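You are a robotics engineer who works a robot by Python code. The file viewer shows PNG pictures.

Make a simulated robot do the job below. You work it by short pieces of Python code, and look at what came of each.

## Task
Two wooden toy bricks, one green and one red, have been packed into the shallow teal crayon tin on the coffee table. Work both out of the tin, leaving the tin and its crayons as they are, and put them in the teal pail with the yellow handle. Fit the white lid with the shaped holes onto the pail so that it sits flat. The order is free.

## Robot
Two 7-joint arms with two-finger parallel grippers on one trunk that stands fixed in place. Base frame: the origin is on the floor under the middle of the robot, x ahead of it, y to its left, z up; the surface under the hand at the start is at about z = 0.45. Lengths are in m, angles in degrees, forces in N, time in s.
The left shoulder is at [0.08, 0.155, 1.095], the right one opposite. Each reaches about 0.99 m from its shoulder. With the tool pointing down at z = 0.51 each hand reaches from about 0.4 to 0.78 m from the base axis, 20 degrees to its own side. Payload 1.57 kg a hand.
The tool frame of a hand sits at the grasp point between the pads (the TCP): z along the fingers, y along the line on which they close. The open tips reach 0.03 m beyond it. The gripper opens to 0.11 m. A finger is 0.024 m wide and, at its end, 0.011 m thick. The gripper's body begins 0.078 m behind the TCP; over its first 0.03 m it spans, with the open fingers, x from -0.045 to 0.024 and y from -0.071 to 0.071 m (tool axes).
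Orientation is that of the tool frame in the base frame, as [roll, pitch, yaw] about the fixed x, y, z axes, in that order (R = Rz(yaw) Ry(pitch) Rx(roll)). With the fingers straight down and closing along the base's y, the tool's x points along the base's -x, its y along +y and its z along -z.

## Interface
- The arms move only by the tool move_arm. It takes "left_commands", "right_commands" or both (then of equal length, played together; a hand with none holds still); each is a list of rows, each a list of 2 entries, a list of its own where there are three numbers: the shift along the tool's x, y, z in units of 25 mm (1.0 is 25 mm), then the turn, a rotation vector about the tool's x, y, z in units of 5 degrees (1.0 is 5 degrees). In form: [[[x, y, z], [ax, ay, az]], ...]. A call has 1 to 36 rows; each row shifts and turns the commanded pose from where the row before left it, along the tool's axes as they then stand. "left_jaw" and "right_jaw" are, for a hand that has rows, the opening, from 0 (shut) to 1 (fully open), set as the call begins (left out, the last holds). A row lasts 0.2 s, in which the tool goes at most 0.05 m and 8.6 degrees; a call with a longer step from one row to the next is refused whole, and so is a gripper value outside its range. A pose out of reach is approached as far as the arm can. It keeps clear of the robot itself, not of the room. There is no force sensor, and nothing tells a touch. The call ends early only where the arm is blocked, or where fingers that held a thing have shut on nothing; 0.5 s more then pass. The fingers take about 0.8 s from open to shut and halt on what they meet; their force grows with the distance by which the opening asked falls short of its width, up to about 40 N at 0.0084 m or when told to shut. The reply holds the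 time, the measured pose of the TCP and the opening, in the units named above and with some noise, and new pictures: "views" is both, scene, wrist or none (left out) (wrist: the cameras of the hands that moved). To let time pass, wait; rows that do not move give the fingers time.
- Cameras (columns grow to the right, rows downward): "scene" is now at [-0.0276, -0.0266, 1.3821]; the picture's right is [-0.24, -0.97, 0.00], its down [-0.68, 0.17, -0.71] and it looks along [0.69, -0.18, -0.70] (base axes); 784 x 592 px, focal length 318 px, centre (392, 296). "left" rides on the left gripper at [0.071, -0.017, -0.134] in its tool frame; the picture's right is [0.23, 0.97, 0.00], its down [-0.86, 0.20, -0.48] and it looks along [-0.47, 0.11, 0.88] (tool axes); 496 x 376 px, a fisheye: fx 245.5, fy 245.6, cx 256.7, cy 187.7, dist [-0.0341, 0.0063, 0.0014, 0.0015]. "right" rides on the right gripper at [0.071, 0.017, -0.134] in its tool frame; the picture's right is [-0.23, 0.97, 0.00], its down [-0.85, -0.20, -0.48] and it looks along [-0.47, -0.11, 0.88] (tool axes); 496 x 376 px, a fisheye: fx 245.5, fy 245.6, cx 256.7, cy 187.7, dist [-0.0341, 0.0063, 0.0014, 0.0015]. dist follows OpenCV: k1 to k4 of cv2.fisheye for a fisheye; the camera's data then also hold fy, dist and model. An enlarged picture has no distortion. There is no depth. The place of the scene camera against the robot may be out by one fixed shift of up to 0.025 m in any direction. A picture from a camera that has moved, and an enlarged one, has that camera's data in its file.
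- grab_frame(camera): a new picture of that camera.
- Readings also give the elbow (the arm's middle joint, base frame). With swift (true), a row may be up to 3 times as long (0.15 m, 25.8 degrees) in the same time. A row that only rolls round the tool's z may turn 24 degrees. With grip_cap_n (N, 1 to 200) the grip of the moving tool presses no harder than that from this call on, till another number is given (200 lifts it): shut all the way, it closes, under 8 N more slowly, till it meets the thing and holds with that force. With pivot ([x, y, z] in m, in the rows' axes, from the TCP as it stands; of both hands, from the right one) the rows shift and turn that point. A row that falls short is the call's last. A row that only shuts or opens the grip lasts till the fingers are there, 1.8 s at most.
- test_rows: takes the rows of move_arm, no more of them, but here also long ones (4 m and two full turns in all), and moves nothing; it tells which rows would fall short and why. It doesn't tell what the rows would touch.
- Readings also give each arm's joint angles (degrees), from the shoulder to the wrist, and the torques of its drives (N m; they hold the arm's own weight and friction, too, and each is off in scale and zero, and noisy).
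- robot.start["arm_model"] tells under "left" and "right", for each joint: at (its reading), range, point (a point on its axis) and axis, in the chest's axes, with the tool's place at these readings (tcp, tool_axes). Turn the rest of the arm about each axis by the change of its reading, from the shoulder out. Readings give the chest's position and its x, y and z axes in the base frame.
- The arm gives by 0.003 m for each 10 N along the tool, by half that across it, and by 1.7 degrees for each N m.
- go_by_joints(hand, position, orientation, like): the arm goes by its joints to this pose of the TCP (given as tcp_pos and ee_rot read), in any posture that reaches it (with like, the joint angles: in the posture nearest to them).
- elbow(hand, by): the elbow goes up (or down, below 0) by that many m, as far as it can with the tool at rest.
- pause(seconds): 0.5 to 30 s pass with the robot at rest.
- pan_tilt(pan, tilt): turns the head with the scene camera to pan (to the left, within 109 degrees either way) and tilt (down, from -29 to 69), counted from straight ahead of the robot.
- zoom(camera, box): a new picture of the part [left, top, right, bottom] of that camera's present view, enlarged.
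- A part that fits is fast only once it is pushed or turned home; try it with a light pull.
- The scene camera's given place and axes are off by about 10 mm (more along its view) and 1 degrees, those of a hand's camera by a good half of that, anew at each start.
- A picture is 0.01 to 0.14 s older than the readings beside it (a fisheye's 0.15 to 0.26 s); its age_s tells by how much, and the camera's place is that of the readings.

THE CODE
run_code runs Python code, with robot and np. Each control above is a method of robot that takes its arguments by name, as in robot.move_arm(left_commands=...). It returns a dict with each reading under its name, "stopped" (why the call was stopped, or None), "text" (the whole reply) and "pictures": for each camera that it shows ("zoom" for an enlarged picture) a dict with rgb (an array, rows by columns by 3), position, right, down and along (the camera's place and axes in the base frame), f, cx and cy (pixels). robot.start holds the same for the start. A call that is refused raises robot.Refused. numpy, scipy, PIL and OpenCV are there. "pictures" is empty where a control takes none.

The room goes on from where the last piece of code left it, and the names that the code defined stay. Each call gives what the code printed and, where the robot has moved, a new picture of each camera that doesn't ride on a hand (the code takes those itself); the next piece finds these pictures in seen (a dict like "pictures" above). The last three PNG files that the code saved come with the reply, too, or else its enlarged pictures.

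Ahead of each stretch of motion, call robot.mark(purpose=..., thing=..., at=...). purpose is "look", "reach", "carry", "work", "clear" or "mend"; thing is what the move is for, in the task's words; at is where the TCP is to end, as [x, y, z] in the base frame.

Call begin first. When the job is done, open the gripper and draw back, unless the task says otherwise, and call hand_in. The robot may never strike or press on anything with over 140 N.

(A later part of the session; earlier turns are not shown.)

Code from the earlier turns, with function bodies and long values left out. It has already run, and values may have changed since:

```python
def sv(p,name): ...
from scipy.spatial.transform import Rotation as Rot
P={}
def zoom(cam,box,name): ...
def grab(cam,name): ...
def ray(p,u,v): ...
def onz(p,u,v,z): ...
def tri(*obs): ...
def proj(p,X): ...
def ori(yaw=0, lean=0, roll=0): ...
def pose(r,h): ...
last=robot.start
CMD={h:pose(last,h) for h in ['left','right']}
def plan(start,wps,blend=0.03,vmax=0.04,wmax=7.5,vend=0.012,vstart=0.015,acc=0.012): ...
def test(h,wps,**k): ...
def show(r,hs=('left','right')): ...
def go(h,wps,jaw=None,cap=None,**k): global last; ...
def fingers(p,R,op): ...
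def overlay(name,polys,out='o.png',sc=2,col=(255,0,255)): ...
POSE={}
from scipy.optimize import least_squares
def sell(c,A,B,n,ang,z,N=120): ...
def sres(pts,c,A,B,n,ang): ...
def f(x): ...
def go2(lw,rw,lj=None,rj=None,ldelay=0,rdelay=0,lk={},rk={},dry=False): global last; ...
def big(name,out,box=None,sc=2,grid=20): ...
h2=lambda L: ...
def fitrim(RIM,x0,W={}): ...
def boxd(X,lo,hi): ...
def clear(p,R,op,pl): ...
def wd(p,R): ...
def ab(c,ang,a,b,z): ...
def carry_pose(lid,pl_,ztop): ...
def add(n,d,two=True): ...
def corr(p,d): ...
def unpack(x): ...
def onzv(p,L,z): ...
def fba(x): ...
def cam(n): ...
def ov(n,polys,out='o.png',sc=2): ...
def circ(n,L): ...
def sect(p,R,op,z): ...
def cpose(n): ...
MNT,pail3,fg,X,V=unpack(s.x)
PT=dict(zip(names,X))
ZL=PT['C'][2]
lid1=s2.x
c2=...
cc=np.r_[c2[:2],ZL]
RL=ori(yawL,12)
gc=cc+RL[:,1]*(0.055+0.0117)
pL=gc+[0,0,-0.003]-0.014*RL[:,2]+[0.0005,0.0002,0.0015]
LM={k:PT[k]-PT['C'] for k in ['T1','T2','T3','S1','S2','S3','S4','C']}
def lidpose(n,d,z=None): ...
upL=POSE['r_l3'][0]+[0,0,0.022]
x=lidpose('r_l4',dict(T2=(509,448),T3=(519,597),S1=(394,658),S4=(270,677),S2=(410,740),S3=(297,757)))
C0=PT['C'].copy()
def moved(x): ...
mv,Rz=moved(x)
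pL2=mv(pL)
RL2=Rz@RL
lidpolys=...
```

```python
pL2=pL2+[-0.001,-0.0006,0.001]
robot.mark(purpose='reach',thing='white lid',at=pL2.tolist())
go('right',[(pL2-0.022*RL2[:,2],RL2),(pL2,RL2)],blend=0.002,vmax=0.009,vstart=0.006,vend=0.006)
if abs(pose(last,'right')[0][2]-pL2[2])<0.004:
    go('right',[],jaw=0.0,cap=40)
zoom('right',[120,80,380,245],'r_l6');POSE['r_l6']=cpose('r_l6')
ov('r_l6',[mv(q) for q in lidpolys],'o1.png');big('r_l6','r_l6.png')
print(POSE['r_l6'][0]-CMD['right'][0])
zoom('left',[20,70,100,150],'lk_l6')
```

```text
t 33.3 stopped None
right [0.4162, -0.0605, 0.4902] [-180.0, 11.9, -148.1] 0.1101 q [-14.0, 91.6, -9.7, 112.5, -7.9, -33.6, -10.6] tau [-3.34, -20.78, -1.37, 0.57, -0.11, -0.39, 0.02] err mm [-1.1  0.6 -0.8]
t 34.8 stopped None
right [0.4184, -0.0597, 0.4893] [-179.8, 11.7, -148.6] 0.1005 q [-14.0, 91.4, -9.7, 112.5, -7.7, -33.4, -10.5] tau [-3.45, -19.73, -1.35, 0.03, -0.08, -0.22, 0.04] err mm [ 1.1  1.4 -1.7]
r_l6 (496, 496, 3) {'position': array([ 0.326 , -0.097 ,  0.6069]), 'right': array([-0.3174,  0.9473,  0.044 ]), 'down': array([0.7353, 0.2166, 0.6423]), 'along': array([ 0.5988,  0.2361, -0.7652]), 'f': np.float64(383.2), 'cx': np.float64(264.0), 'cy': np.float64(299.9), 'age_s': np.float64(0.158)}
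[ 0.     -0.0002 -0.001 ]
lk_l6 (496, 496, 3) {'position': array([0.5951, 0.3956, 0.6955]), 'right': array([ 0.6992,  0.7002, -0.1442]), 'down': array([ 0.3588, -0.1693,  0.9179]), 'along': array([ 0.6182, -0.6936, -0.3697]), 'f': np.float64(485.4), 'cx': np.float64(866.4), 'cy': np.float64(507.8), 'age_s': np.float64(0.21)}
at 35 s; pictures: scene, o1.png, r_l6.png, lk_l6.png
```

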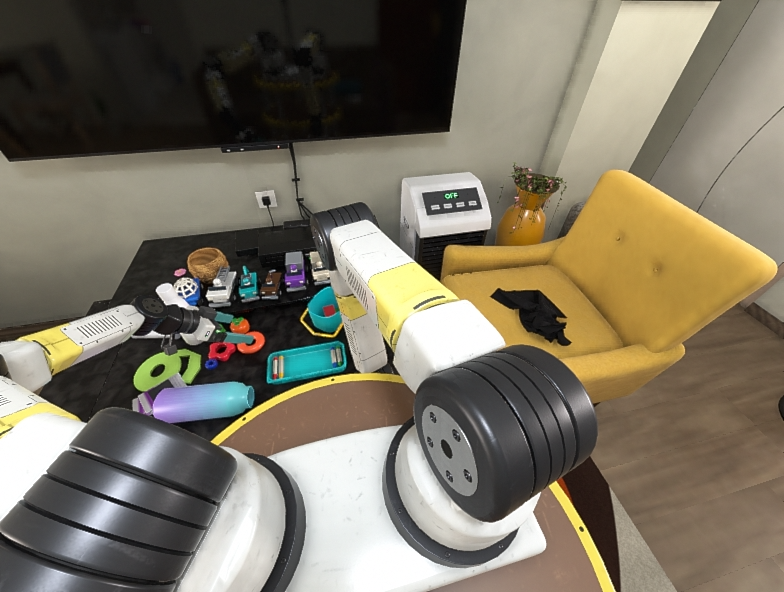

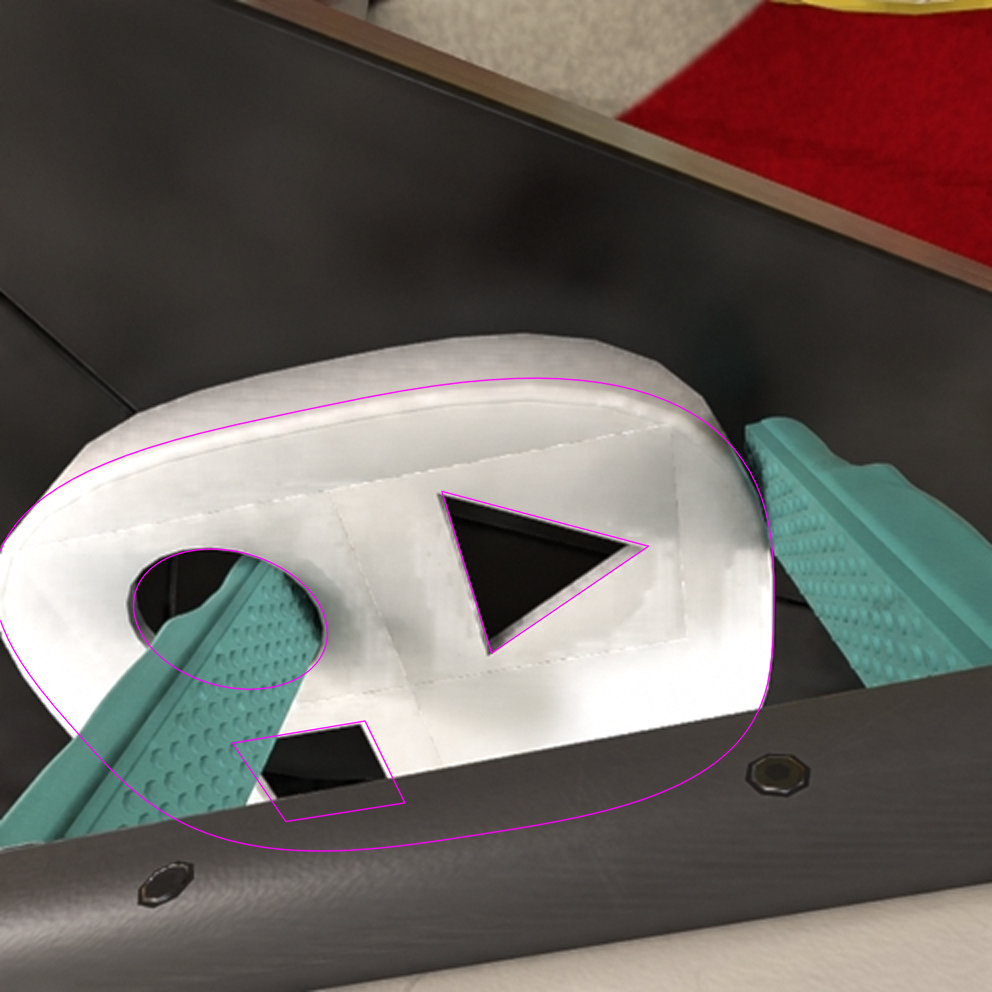

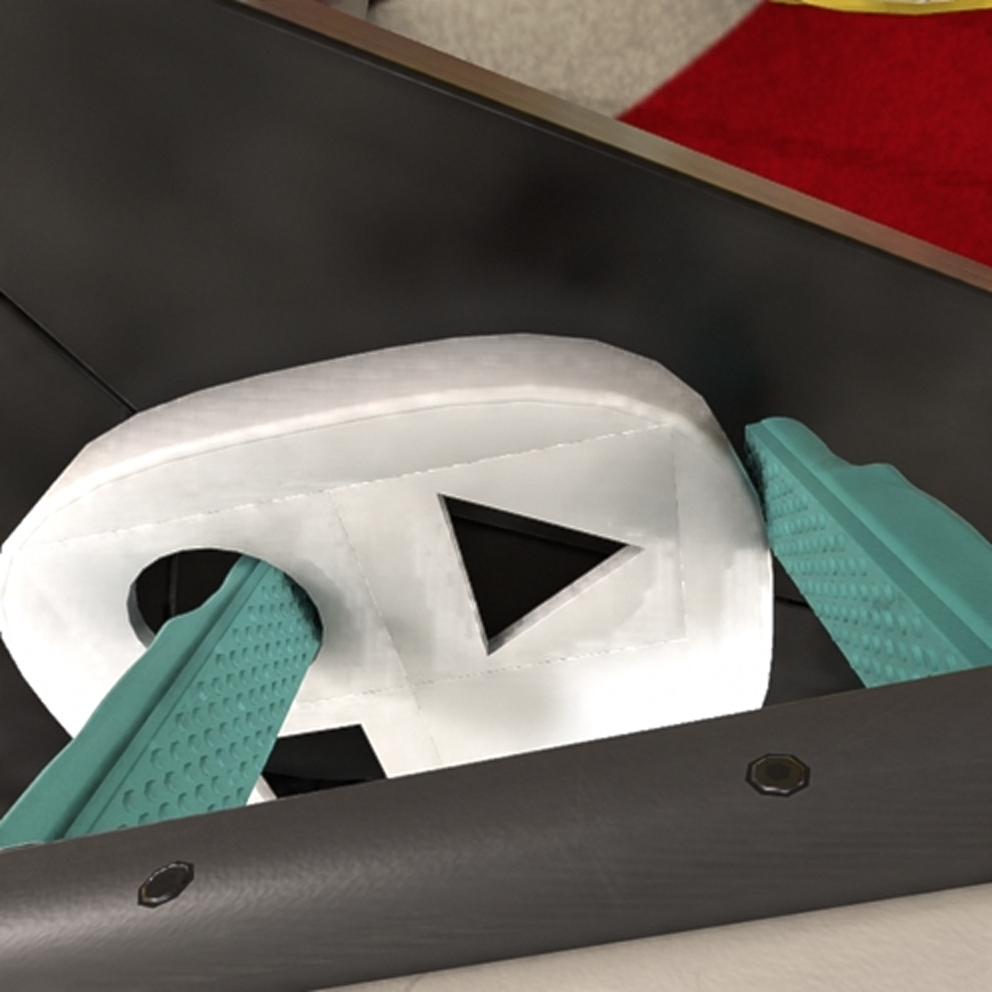

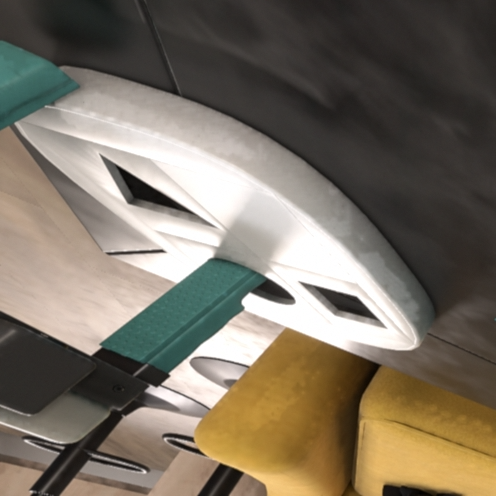

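```python
x=lidpose('r_l6',dict(T1=(644,548),T2=(438,493),T3=(487,656),S1=(361,724),C=(406,686)))
LANG=30.9
pT,RT=POSE['r_l6']
# lid frame (origin top centre, x short axis) in the tool frame
Rl=Rot.from_euler('z',LANG+x[2],degrees=True).as_matrix();cl=np.r_[x[:2],ZL]
lid_t=(RT.T@(cl-pT),RT.T@Rl)
def tool_for(c,ang):
    R=Rot.from_euler('z',ang,degrees=True).as_matrix()@lid_t[1].T;return np.array(c)-R@lid_t[0],R
ZS=pail3[6]+0.006
pE,RE=tool_for([pail3[0],pail3[1],ZS],pail3[5]);print(pE,wd(pE-[0,0,0.012],RE))
w=[(pL2+[0,0,0.135],RL2),(pE+[-0.03,0,0.052],RE),(pE+[0,0,0.04],RE)]
print(test('right',w+[(pE-[0,0,0.012],RE)],blend=[0.07,0.02]))
robot.mark(purpose='carry',thing='white lid',at=pE.tolist())
go('right',w,blend=[0.09,0.02],vstart=0.008,vend=0.008,acc=0.009)
zoom('right',[120,80,380,245],'r_l7');POSE['r_l7']=cpose('r_l7')
ov('r_l7',[sell(pail3[:2],*pail3[2:])],'r_l7.png')
zoom('left',[150,130,270,245],'lk_l7');big('lk_l7','lk_l7.png')
zoom('scene',[280,265,370,340],'s_l7')
```

```text
[ 0.4631 -0.0743 -1.8218] [ 0.5 -0.2  0.5 -0.2 -0.  -0.2 -0.4 -0.3 -0.6  1. ]
[ 0.7768 -0.0022  0.5733] 0.7364514906350892
Traceback (most recent call last):
  File "code38", line 13, in <module>
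    print(test('right',w+[(pE-[0,0,0.012],RE)],blend=[0.07,0.02]))
          ~~~~^^^^^^^^^^^^^^^^^^^^^^^^^^^^^^^^^^^^^^^^^^^^^^^^^^^
  File "code8", line 37, in test
    rows,_=plan(CMD[h],wps,**k)
           ~~~~^^^^^^^^^^^^^^^^
  File "code8", line 17, in plan
    b=blend[i-1] if hasattr(blend,'__len__') else blend
      ~~~~~^^^^^
IndexError: list index out of range
at 35 s; pictures: none, as the robot has not moved
```

```python
t_=test('right',w+[(pE-[0,0,0.012],RE)],blend=[0.09,0.02,0.005]);print(t_);assert 'every row' in t_[1]
robot.mark(purpose='carry',thing='white lid',at=pE.tolist())
go('right',w,blend=[0.09,0.02],vstart=0.008,vend=0.008,acc=0.009)
zoom('right',[120,80,380,245],'r_l7');POSE['r_l7']=cpose('r_l7')
ov('r_l7',[sell(pail3[:2],*pail3[2:])],'r_l7.png')
zoom('left',[150,130,270,245],'lk_l7');big('lk_l7','lk_l7.png')
zoom('scene',[280,265,370,340],'s_l7')
```

```text
(16, 'every row is in reach')
t 38.5 stopped None
right [0.7762, -0.0016, 0.6117] [-179.8, 11.6, -130.8] 0.1005 q [-1.6, 91.2, 13.0, 44.6, -22.1, 38.1, -32.7] tau [-5.21, -28.78, 1.29, -7.18, 0.02, -0.33, 0.06] err mm [-0.6  0.6 -1.6]
r_l7 (496, 496, 3) {'position': array([ 0.7006, -0.0625,  0.729 ]), 'right': array([-0.5918,  0.8051,  0.0402]), 'down': array([0.6331, 0.4333, 0.6414]), 'along': array([ 0.499 ,  0.405 , -0.7662]), 'f': np.float64(383.2), 'cx': np.float64(264.0), 'cy': np.float64(299.9), 'age_s': np.float64(0.172)}
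lk_l7 (496, 496, 3) {'position': array([0.5951, 0.3957, 0.6956]), 'right': array([ 0.6992,  0.7002, -0.1441]), 'down': array([ 0.3588, -0.1694,  0.9179]), 'along': array([ 0.6183, -0.6936, -0.3697]), 'f': np.float64(928.9), 'cx': np.float64(444.5), 'cy': np.float64(248.8), 'age_s': np.float64(0.224)}
s_l7 (592, 784, 3) {'position': array([-0.0271, -0.0254,  1.3821]), 'right': array([-0.2446, -0.9696,  0.0022]), 'down': array([-0.6799,  0.1699, -0.7133]), 'along': array([ 0.6913, -0.176 , -0.7008]), 'f': np.float64(2512.4), 'cx': np.float64(920.9), 'cy': np.float64(244.7), 'age_s': np.float64(0.025)}
at 38 s; pictures: scene, r_l7.png, lk_l7.png, s_l7.png
```

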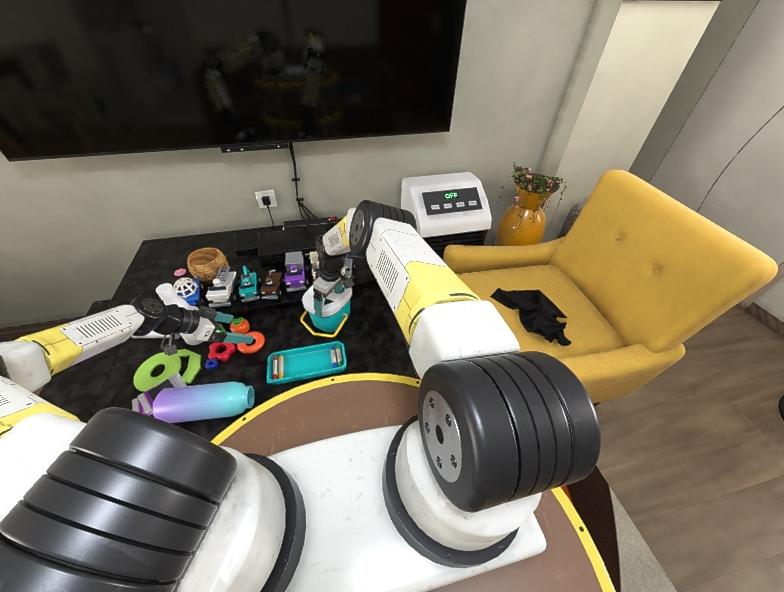

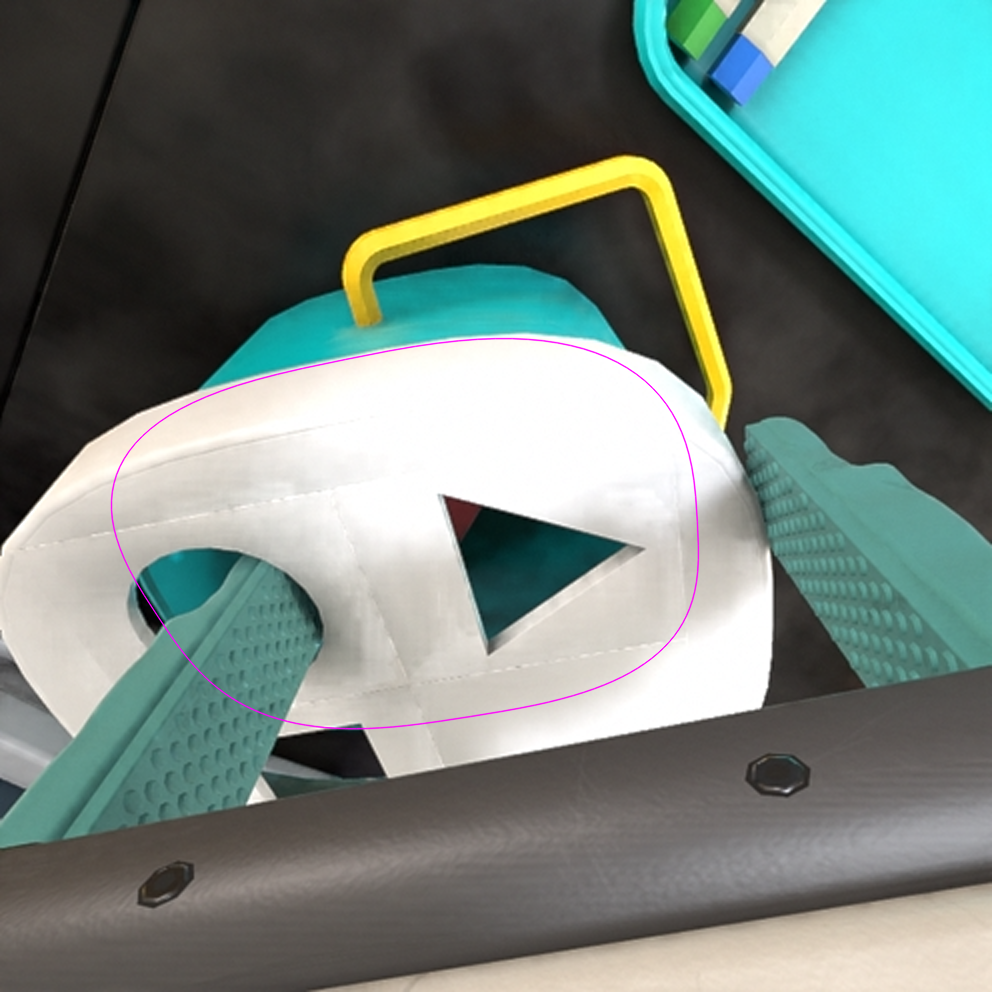

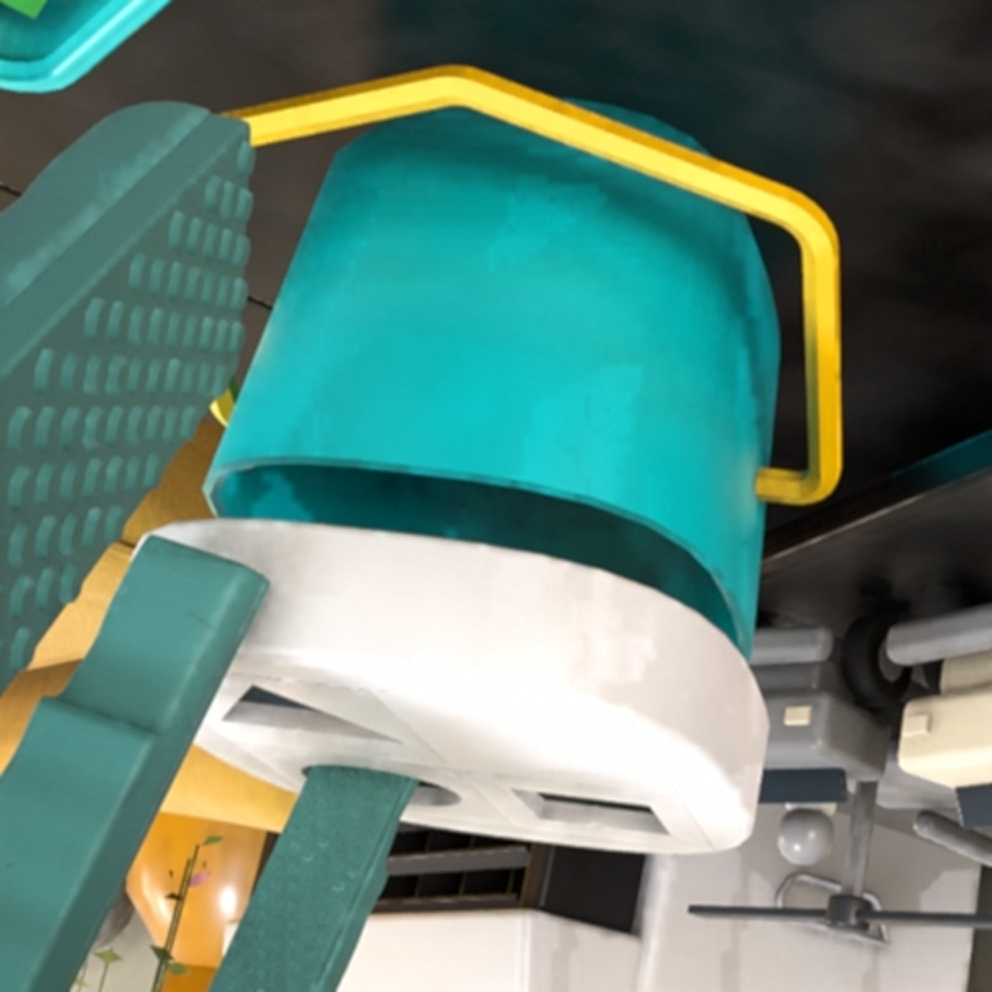

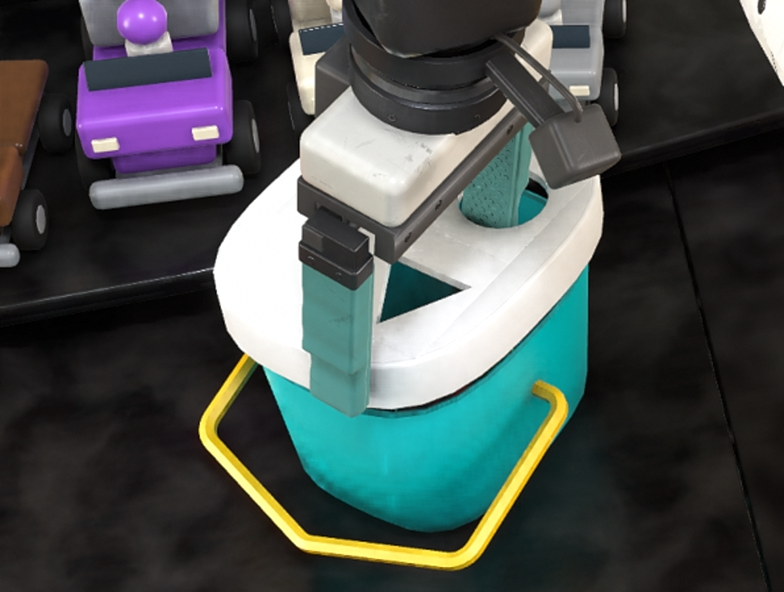

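```python
def lidnow(n):
    p,R=POSE[n];return p+R@lid_t[0],R@lid_t[1]
def lidlines(c,R,A=0.0688,B=0.0858):
    Rm=Rot.from_euler('z',-LANG,degrees=True).as_matrix()
    L=[sell([0,0],A,B,3,0,-0.004),sell([0,0],A,B,3,0,-0.028),np.array([LM[k] for k in ['T1','T2','T3']])@Rm.T,np.array([LM[k] for k in ['S1','S2','S3','S4']])@Rm.T]
    return [c+q@R.T for q in L]
c,R=lidnow('r_l7');print(c,Rot.from_matrix(R).as_euler('xyz',degrees=True),pail3)
ov('lk_l7',lidlines(c,R)+[sell(pail3[:2],*pail3[2:])],'o1.png')
ov('r_l7',lidlines(c,R)+[sell(pail3[:2],pail3[2]*.9,pail3[3]*.9,2.95,pail3[5],0.456)],'o2.png')
rim_s2=[(239,303),(246,272),(275,237),(320,192),(500,134),(540,148),(583,169),(603,190),(610,213),(606,238),(585,270),(550,309),(505,351),(465,381),(432,395),(396,400),(355,395),(305,376),(265,351),(245,327)]
def fs(d):
    q=dict(P['s_pail2']);q['position']=q['position']+np.r_[d,0];return sres(onzv(q,rim_s2,pail3[6]),pail3[:2],*pail3[2:6])*1000
ds=least_squares(fs,[0,0],x_scale=[.01,.01]);print(ds.x,ds.fun)
def ovs(n,polys,out):
    q=dict(P[n]);q['position']=q['position']+np.r_[ds.x,0];P['_']=q;overlay('_',polys,out,1)
ovs('s_l7',lidlines(c,R)+[sell(pail3[:2],*pail3[2:])],'o3.png')
```

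```text
[0.8243 0.0006 0.5998] [-0.199   0.1085 46.8738] [ 0.8244 -0.0005  0.063   0.0788  2.904  46.8987  0.5551]
[0.007  0.0028] [-0.6541  1.0659 -0.0848  0.0309 -2.4536 -1.9142 -1.2713 -0.6774  0.349
  1.3652  0.6253  0.0285 -1.2425 -0.5556 -0.4117 -0.7349 -0.6847 -0.4636
 -1.6335 -1.6518]
at 38 s; pictures: o1.png, o2.png, o3.png
```

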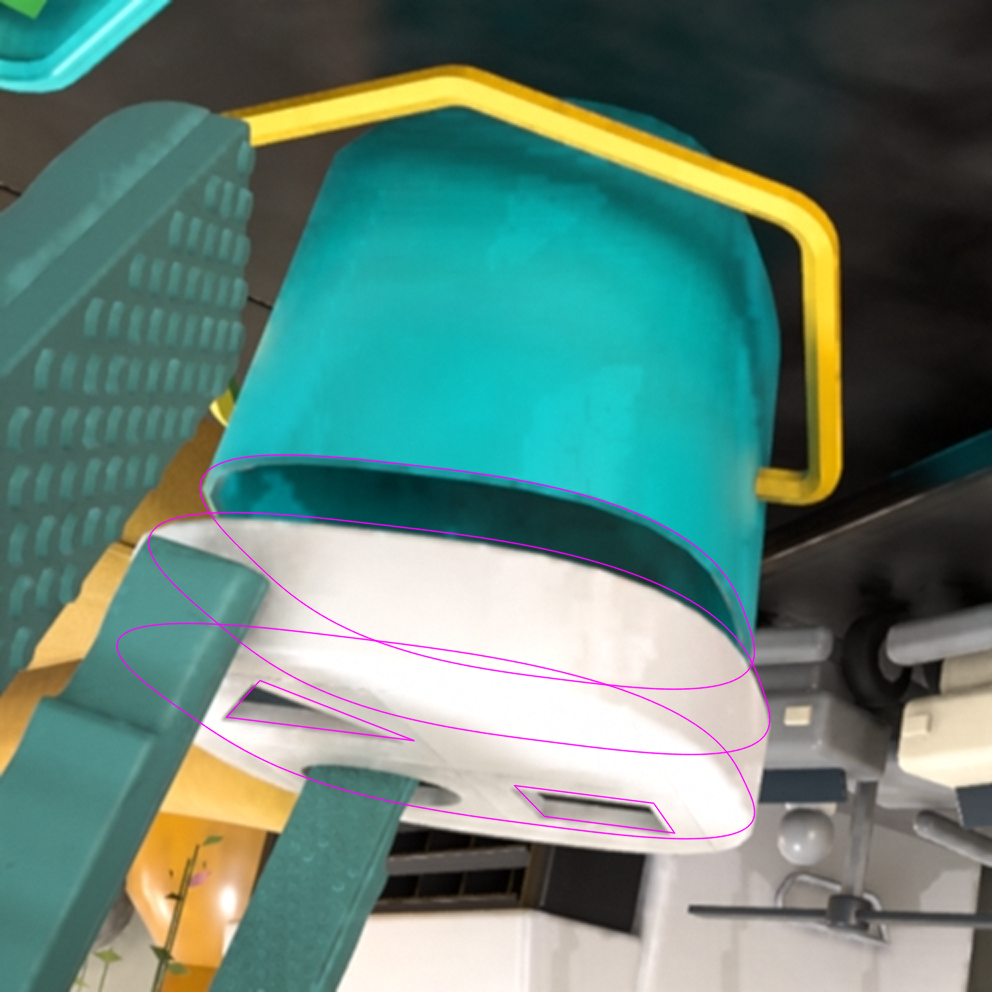

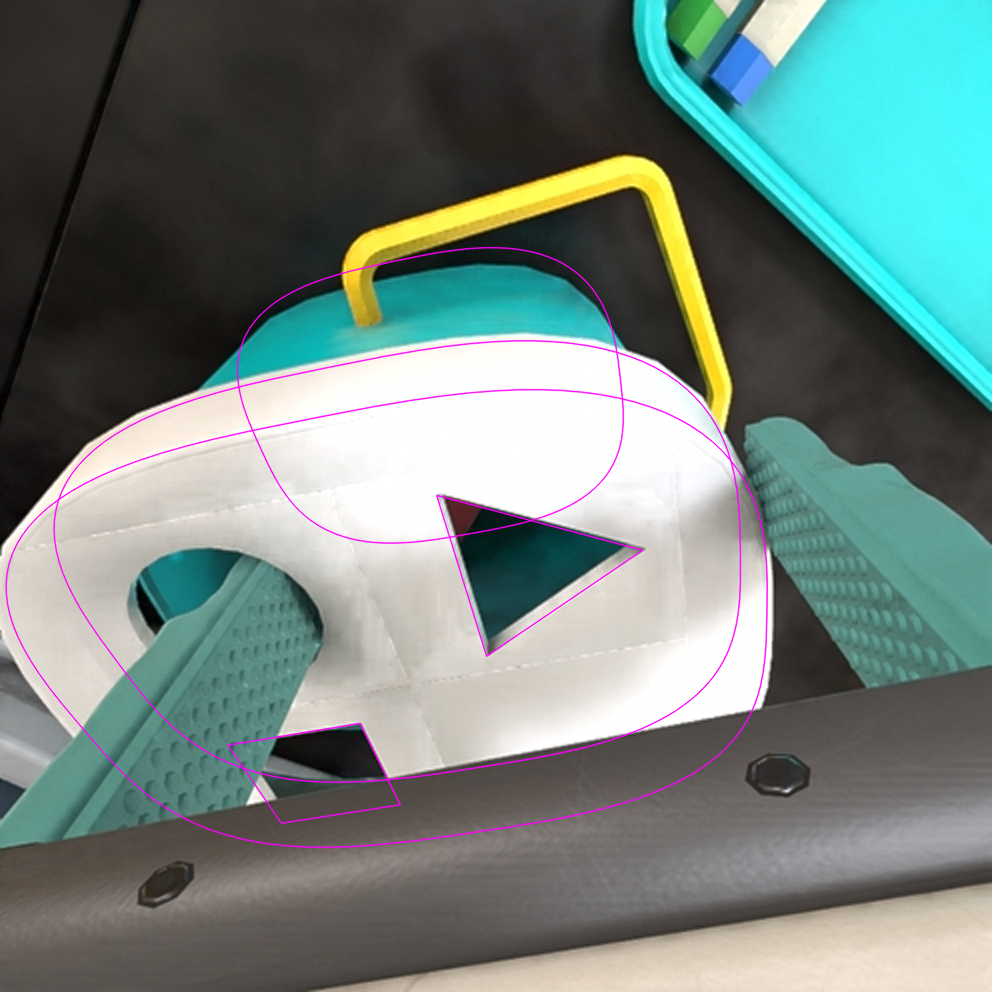

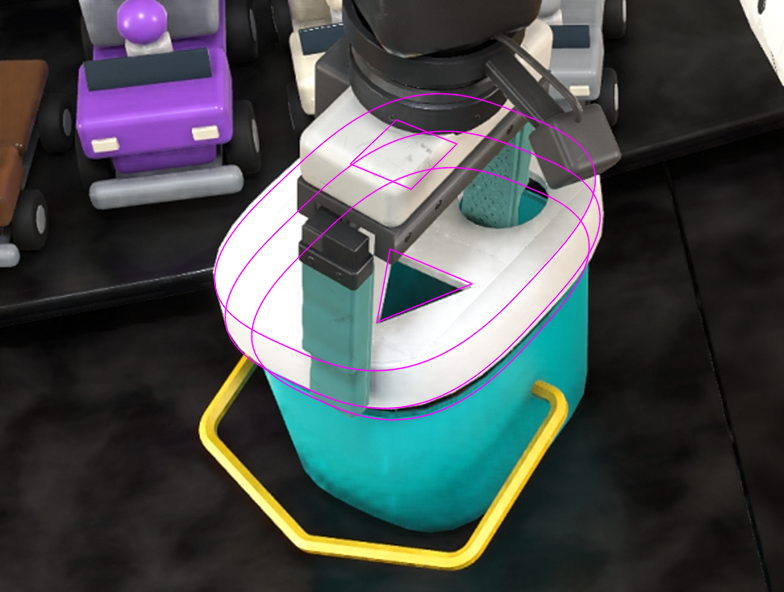

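```python
def jac(h,q):
    m=robot.start['arm_model'][h];pts=np.array(m['point']);ax=np.array(m['axis']);tcp=np.array(m['tcp'])
    for i in range(7):
        Rm=Rot.from_rotvec(ax[i]*np.radians(q[i]-m['at'][i])).as_matrix()
        tcp=pts[i]+Rm@(tcp-pts[i]);pts[i+1:]=pts[i]+(pts[i+1:]-pts[i])@Rm.T;ax[i+1:]=ax[i+1:]@Rm.T
    return np.cross(ax,tcp-pts),ax
tau0=np.array(last['right_joint torques'])
def force():
    J,ax=jac('right',last['right_joint angles']);d=np.array(last['right_joint torques'])-tau0
    print('dtau',d,'Jz',J[:,2],'F on hand',-np.linalg.lstsq(J,d,rcond=None)[0])
robot.mark(purpose='carry',thing='white lid',at=pE.tolist())
go('right',[(pE+[0.0003,0,0.017],RE)],vmax=0.007,vstart=0.007,vend=0.004);force()
zoom('right',[120,80,380,245],'r_l8');POSE['r_l8']=cpose('r_l8')
c,R=lidnow('r_l8');print(c,Rot.from_matrix(R).as_euler('xyz',degrees=True))
ov('r_l8',lidlines(c,R),'r_l8.png')
zoom('left',[150,130,270,245],'lk_l8');ov('lk_l8',lidlines(c,R)+[sell(pail3[:2],*pail3[2:])],'lk_l8.png')
```

```text
t 39.7 stopped None
right [0.777, -0.0009, 0.5902] [-179.8, 11.6, -130.8] 0.1005 q [-1.6, 95.2, 13.3, 39.4, -21.9, 39.0, -34.0] tau [-4.97, -28.65, 1.28, -7.27, 0.04, -0.25, 0.05] err mm [-0.1  1.3 -0.1]
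dtau [ 0.24  0.13 -0.01 -0.09  0.02  0.08 -0.01] Jz [-0.1107 -0.6921  0.1226 -0.2874  0.0165 -0.0436  0.    ] F on hand [-0.1089  0.2013  0.2392]
r_l8 (496, 496, 3) {'position': array([ 0.701 , -0.0631,  0.7063]), 'right': array([-0.5913,  0.8054,  0.0408]), 'down': array([0.6337, 0.4328, 0.6411]), 'along': array([ 0.4987,  0.4049, -0.7663]), 'f': np.float64(383.2), 'cx': np.float64(264.0), 'cy': np.float64(299.9), 'age_s': np.float64(0.171)}
[ 0.8247 -0.0001  0.577 ] [-0.1626  0.1212 46.8428]
lk_l8 (496, 496, 3) {'position': array([0.5951, 0.3957, 0.6955]), 'right': array([ 0.6992,  0.7002, -0.1442]), 'down': array([ 0.3588, -0.1693,  0.9179]), 'along': array([ 0.6183, -0.6936, -0.3697]), 'f': np.float64(928.9), 'cx': np.float64(444.5), 'cy': np.float64(248.8), 'age_s': np.float64(0.223)}
at 40 s; pictures: scene, r_l8.png, lk_l8.png
```

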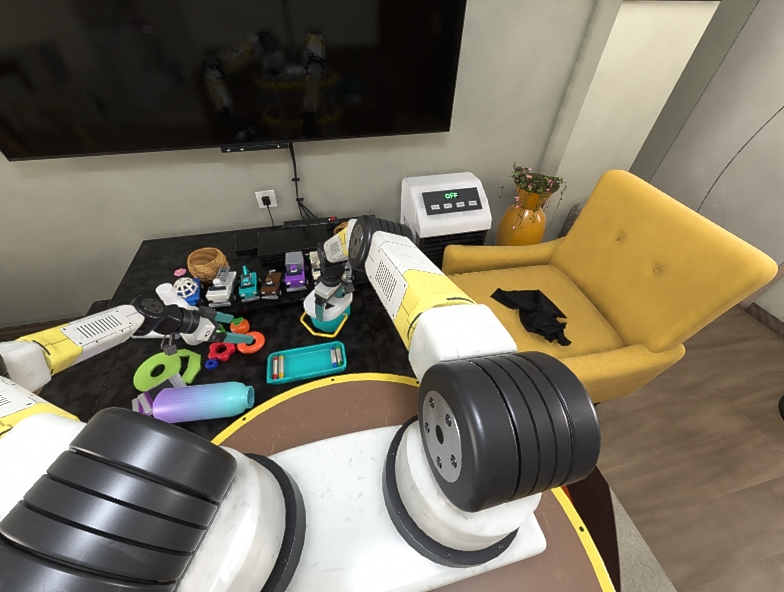

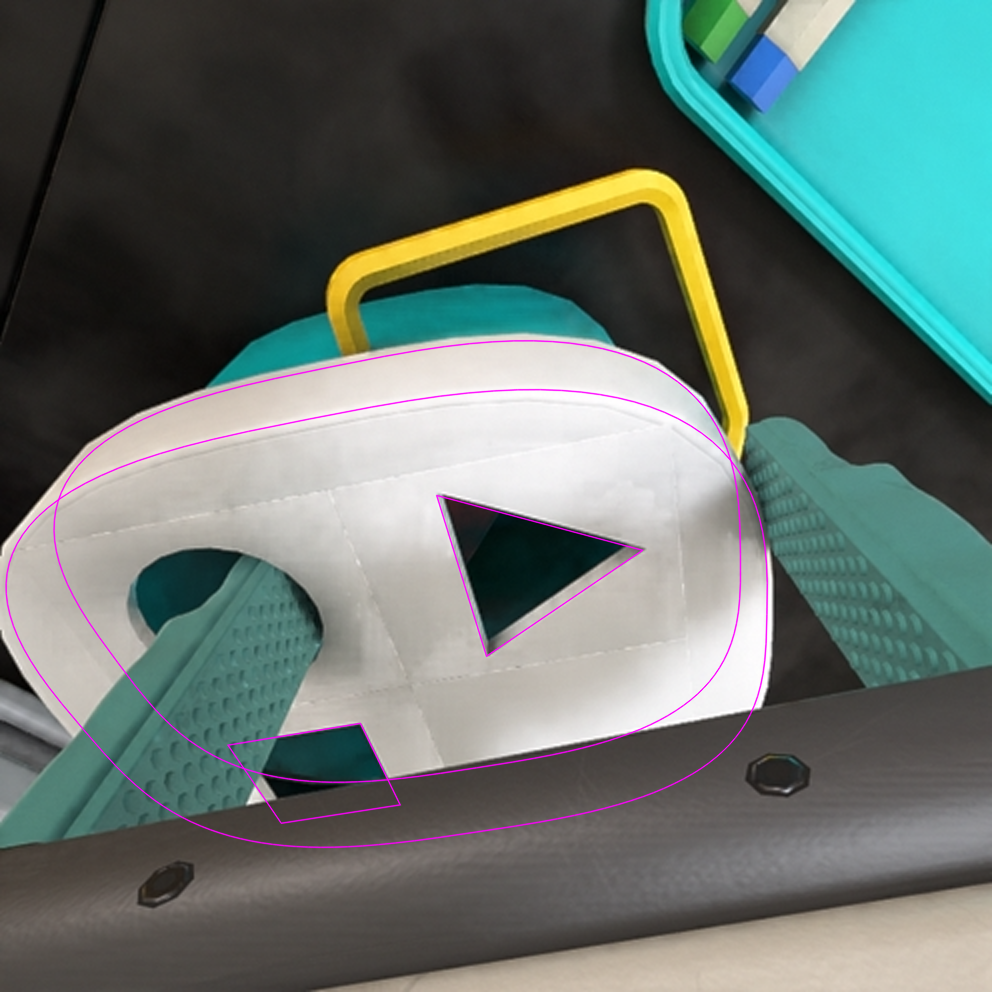

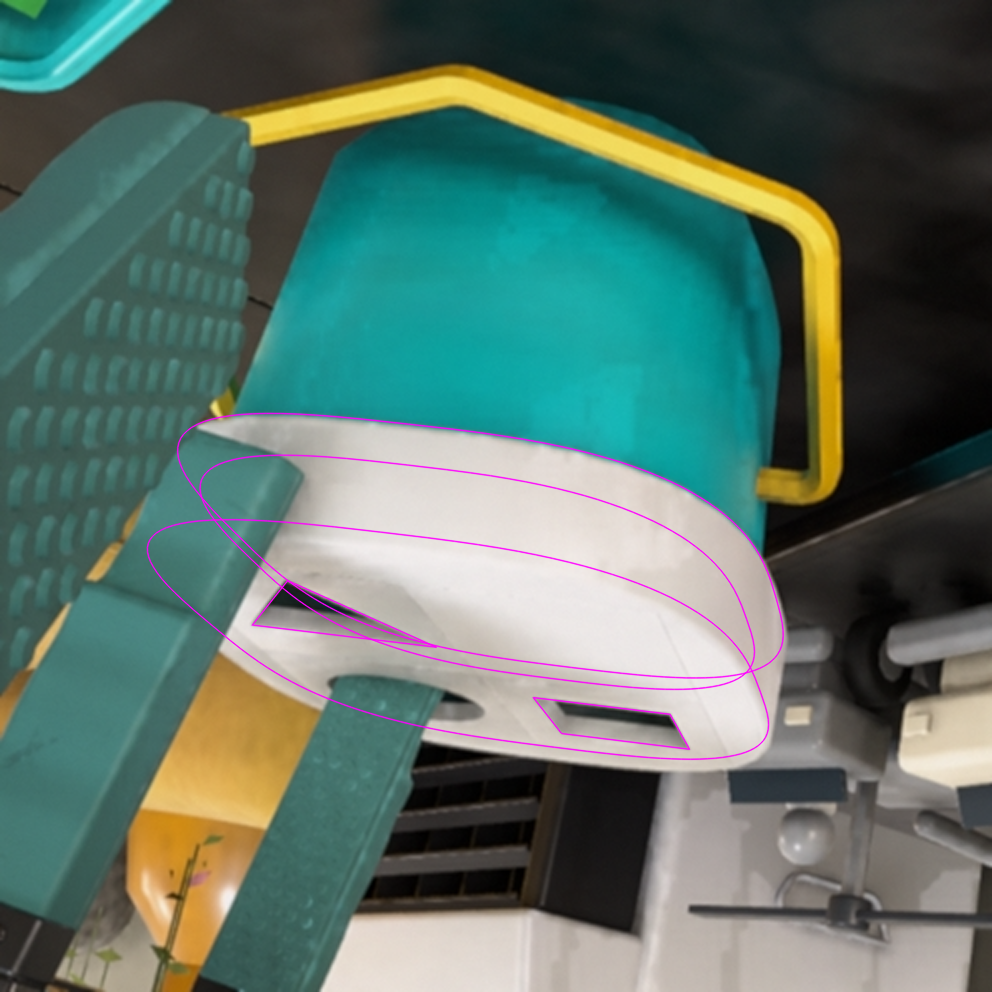

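```python
def look(k):
    zoom('right',[120,80,380,245],'r_l'+k);POSE['r_l'+k]=cpose('r_l'+k)
    c,R=lidnow('r_l'+k);print(c,Rot.from_matrix(R).as_euler('xyz',degrees=True))
    ov('r_l'+k,lidlines(c,R),'r_l'+k+'.png')
    zoom('left',[150,130,270,245],'lk_l'+k);ov('lk_l'+k,lidlines(c,R)+[sell(pail3[:2],*pail3[2:])],'lk_l'+k+'.png')
tgt=pE+[0.0002,0,-0.004]
robot.mark(purpose='work',thing='white lid',at=tgt.tolist())
go('right',[(tgt,RE)],vmax=0.005,vstart=0.005,vend=0.003);force();look('9')
```

```text
t 40.8 stopped None
right [0.7775, -0.0017, 0.5729] [-179.9, 11.8, -130.9] 0.1005 q [-1.8, 99.2, 14.1, 33.4, -21.5, 41.1, -35.7] tau [-3.66, -22.85, 0.52, -6.26, -0.05, -0.47, 0.03] err mm [0.5 0.5 3.6]
dtau [ 1.55  5.93 -0.77  0.92 -0.07 -0.14 -0.03] Jz [-0.1107 -0.693   0.1127 -0.2901  0.0188 -0.0418  0.    ] F on hand [-4.5553 -0.3915 11.715 ]
r_l9 (496, 496, 3) {'position': array([ 0.7008, -0.0628,  0.6886]), 'right': array([-0.5921,  0.8046,  0.0449]), 'down': array([0.6346, 0.4312, 0.6413]), 'along': array([ 0.4966,  0.4082, -0.766 ]), 'f': np.float64(383.2), 'cx': np.float64(264.0), 'cy': np.float64(299.9), 'age_s': np.float64(0.154)}
[0.8242 0.0008 0.5593] [ 0.0663  0.057  46.9065]
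lk_l9 (496, 496, 3) {'position': array([0.5948, 0.3958, 0.6958]), 'right': array([ 0.6992,  0.7003, -0.1438]), 'down': array([ 0.3585, -0.1694,  0.918 ]), 'along': array([ 0.6184, -0.6935, -0.3696]), 'f': np.float64(928.9), 'cx': np.float64(444.5), 'cy': np.float64(248.8), 'age_s': np.float64(0.239)}
at 41 s; pictures: scene, r_l9.png, lk_l9.png
```

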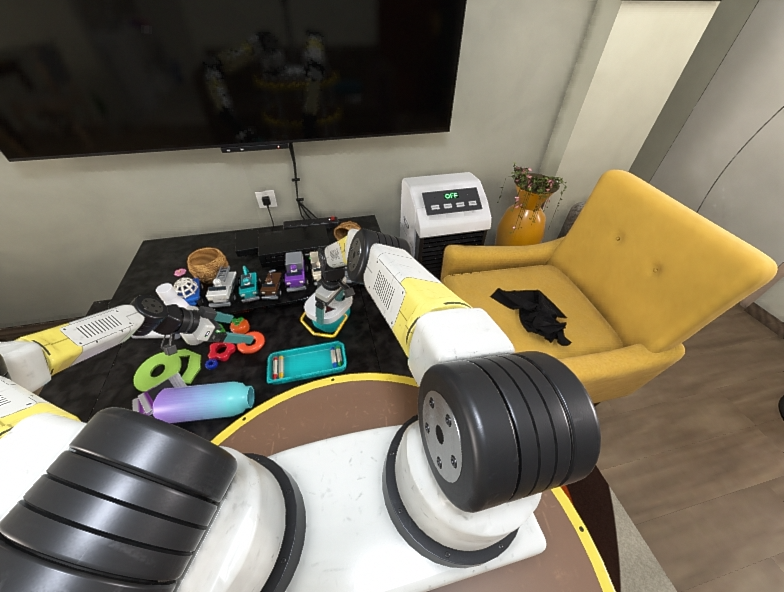

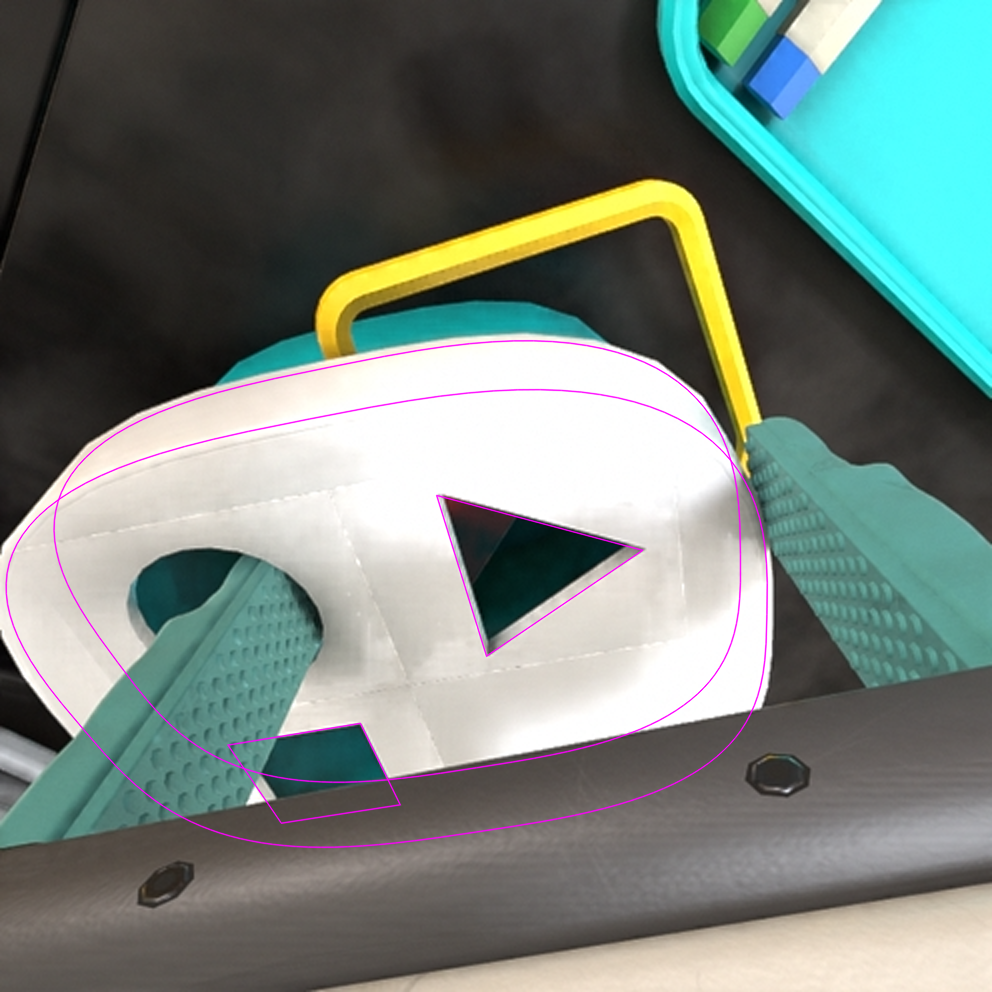

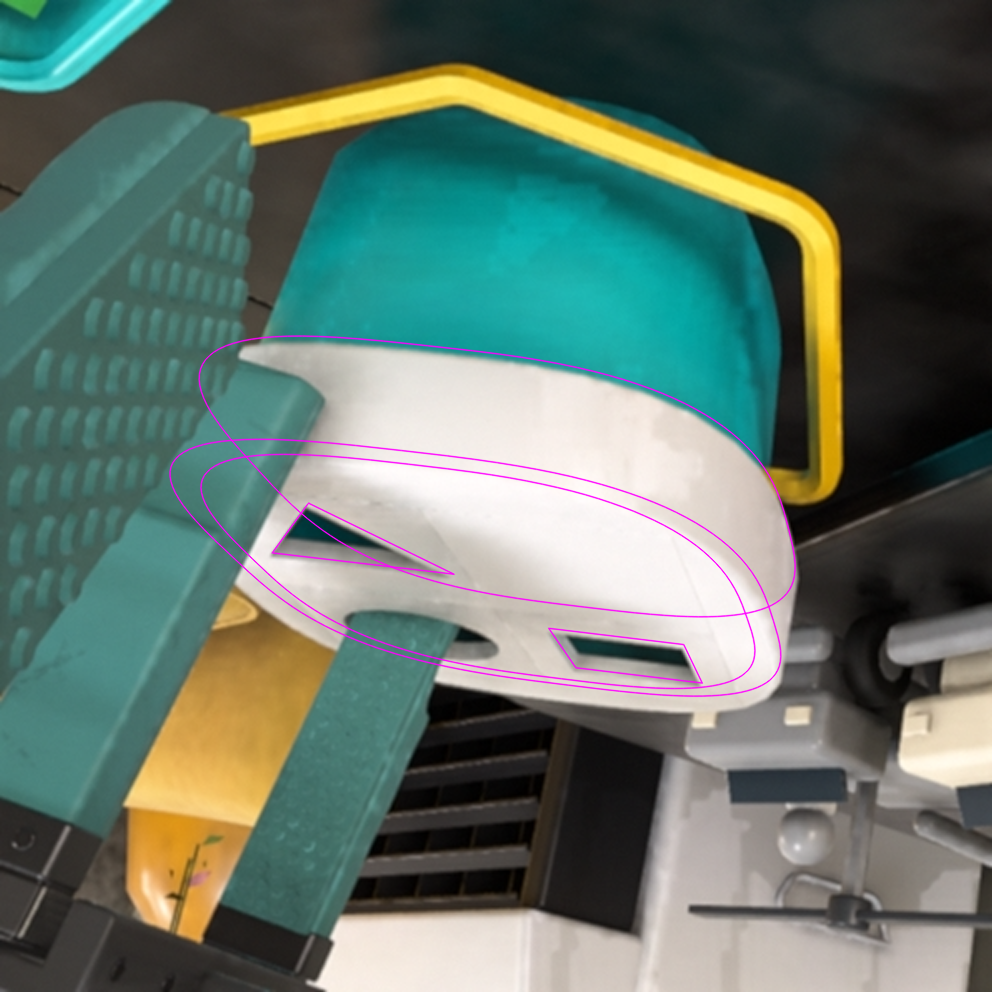

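```python
tgt=pE+[0.0008,0,-0.0095]
robot.mark(purpose='work',thing='white lid',at=tgt.tolist())
go('right',[(tgt,RE)],vmax=0.002,vstart=0.002,vend=0.002);force();look('10')
```

```text
t 41.7 stopped None
right [0.7805, -0.0001, 0.5716] [-179.9, 11.8, -130.9] 0.1005 q [-2.0, 100.4, 14.4, 30.7, -21.3, 42.5, -36.4] tau [-3.27, -16.85, -0.8, -4.27, -0.36, -1.12, 0.0] err mm [2.9 2.1 7.8]
dtau [ 1.94 11.93 -2.09  2.91 -0.38 -0.79 -0.06] Jz [-0.1112 -0.6965  0.107  -0.2942  0.0195 -0.0415  0.    ] F on hand [-8.7112 -1.6154 23.4361]
r_l10 (496, 496, 3) {'position': array([ 0.7036, -0.0623,  0.6888]), 'right': array([-0.5905,  0.8059,  0.0436]), 'down': array([0.634 , 0.4297, 0.6429]), 'along': array([ 0.4993,  0.4074, -0.7647]), 'f': np.float64(383.2), 'cx': np.float64(264.0), 'cy': np.float64(299.9), 'age_s': np.float64(0.17)}
[0.8274 0.0011 0.5598] [-0.0251 -0.047  46.7847]
lk_l10 (496, 496, 3) {'position': array([0.5948, 0.3957, 0.6958]), 'right': array([ 0.6993,  0.7002, -0.1439]), 'down': array([ 0.3585, -0.1693,  0.9181]), 'along': array([ 0.6184, -0.6936, -0.3695]), 'f': np.float64(928.9), 'cx': np.float64(444.5), 'cy': np.float64(248.8), 'age_s': np.float64(0.222)}
at 42 s; pictures: scene, r_l10.png, lk_l10.png
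```

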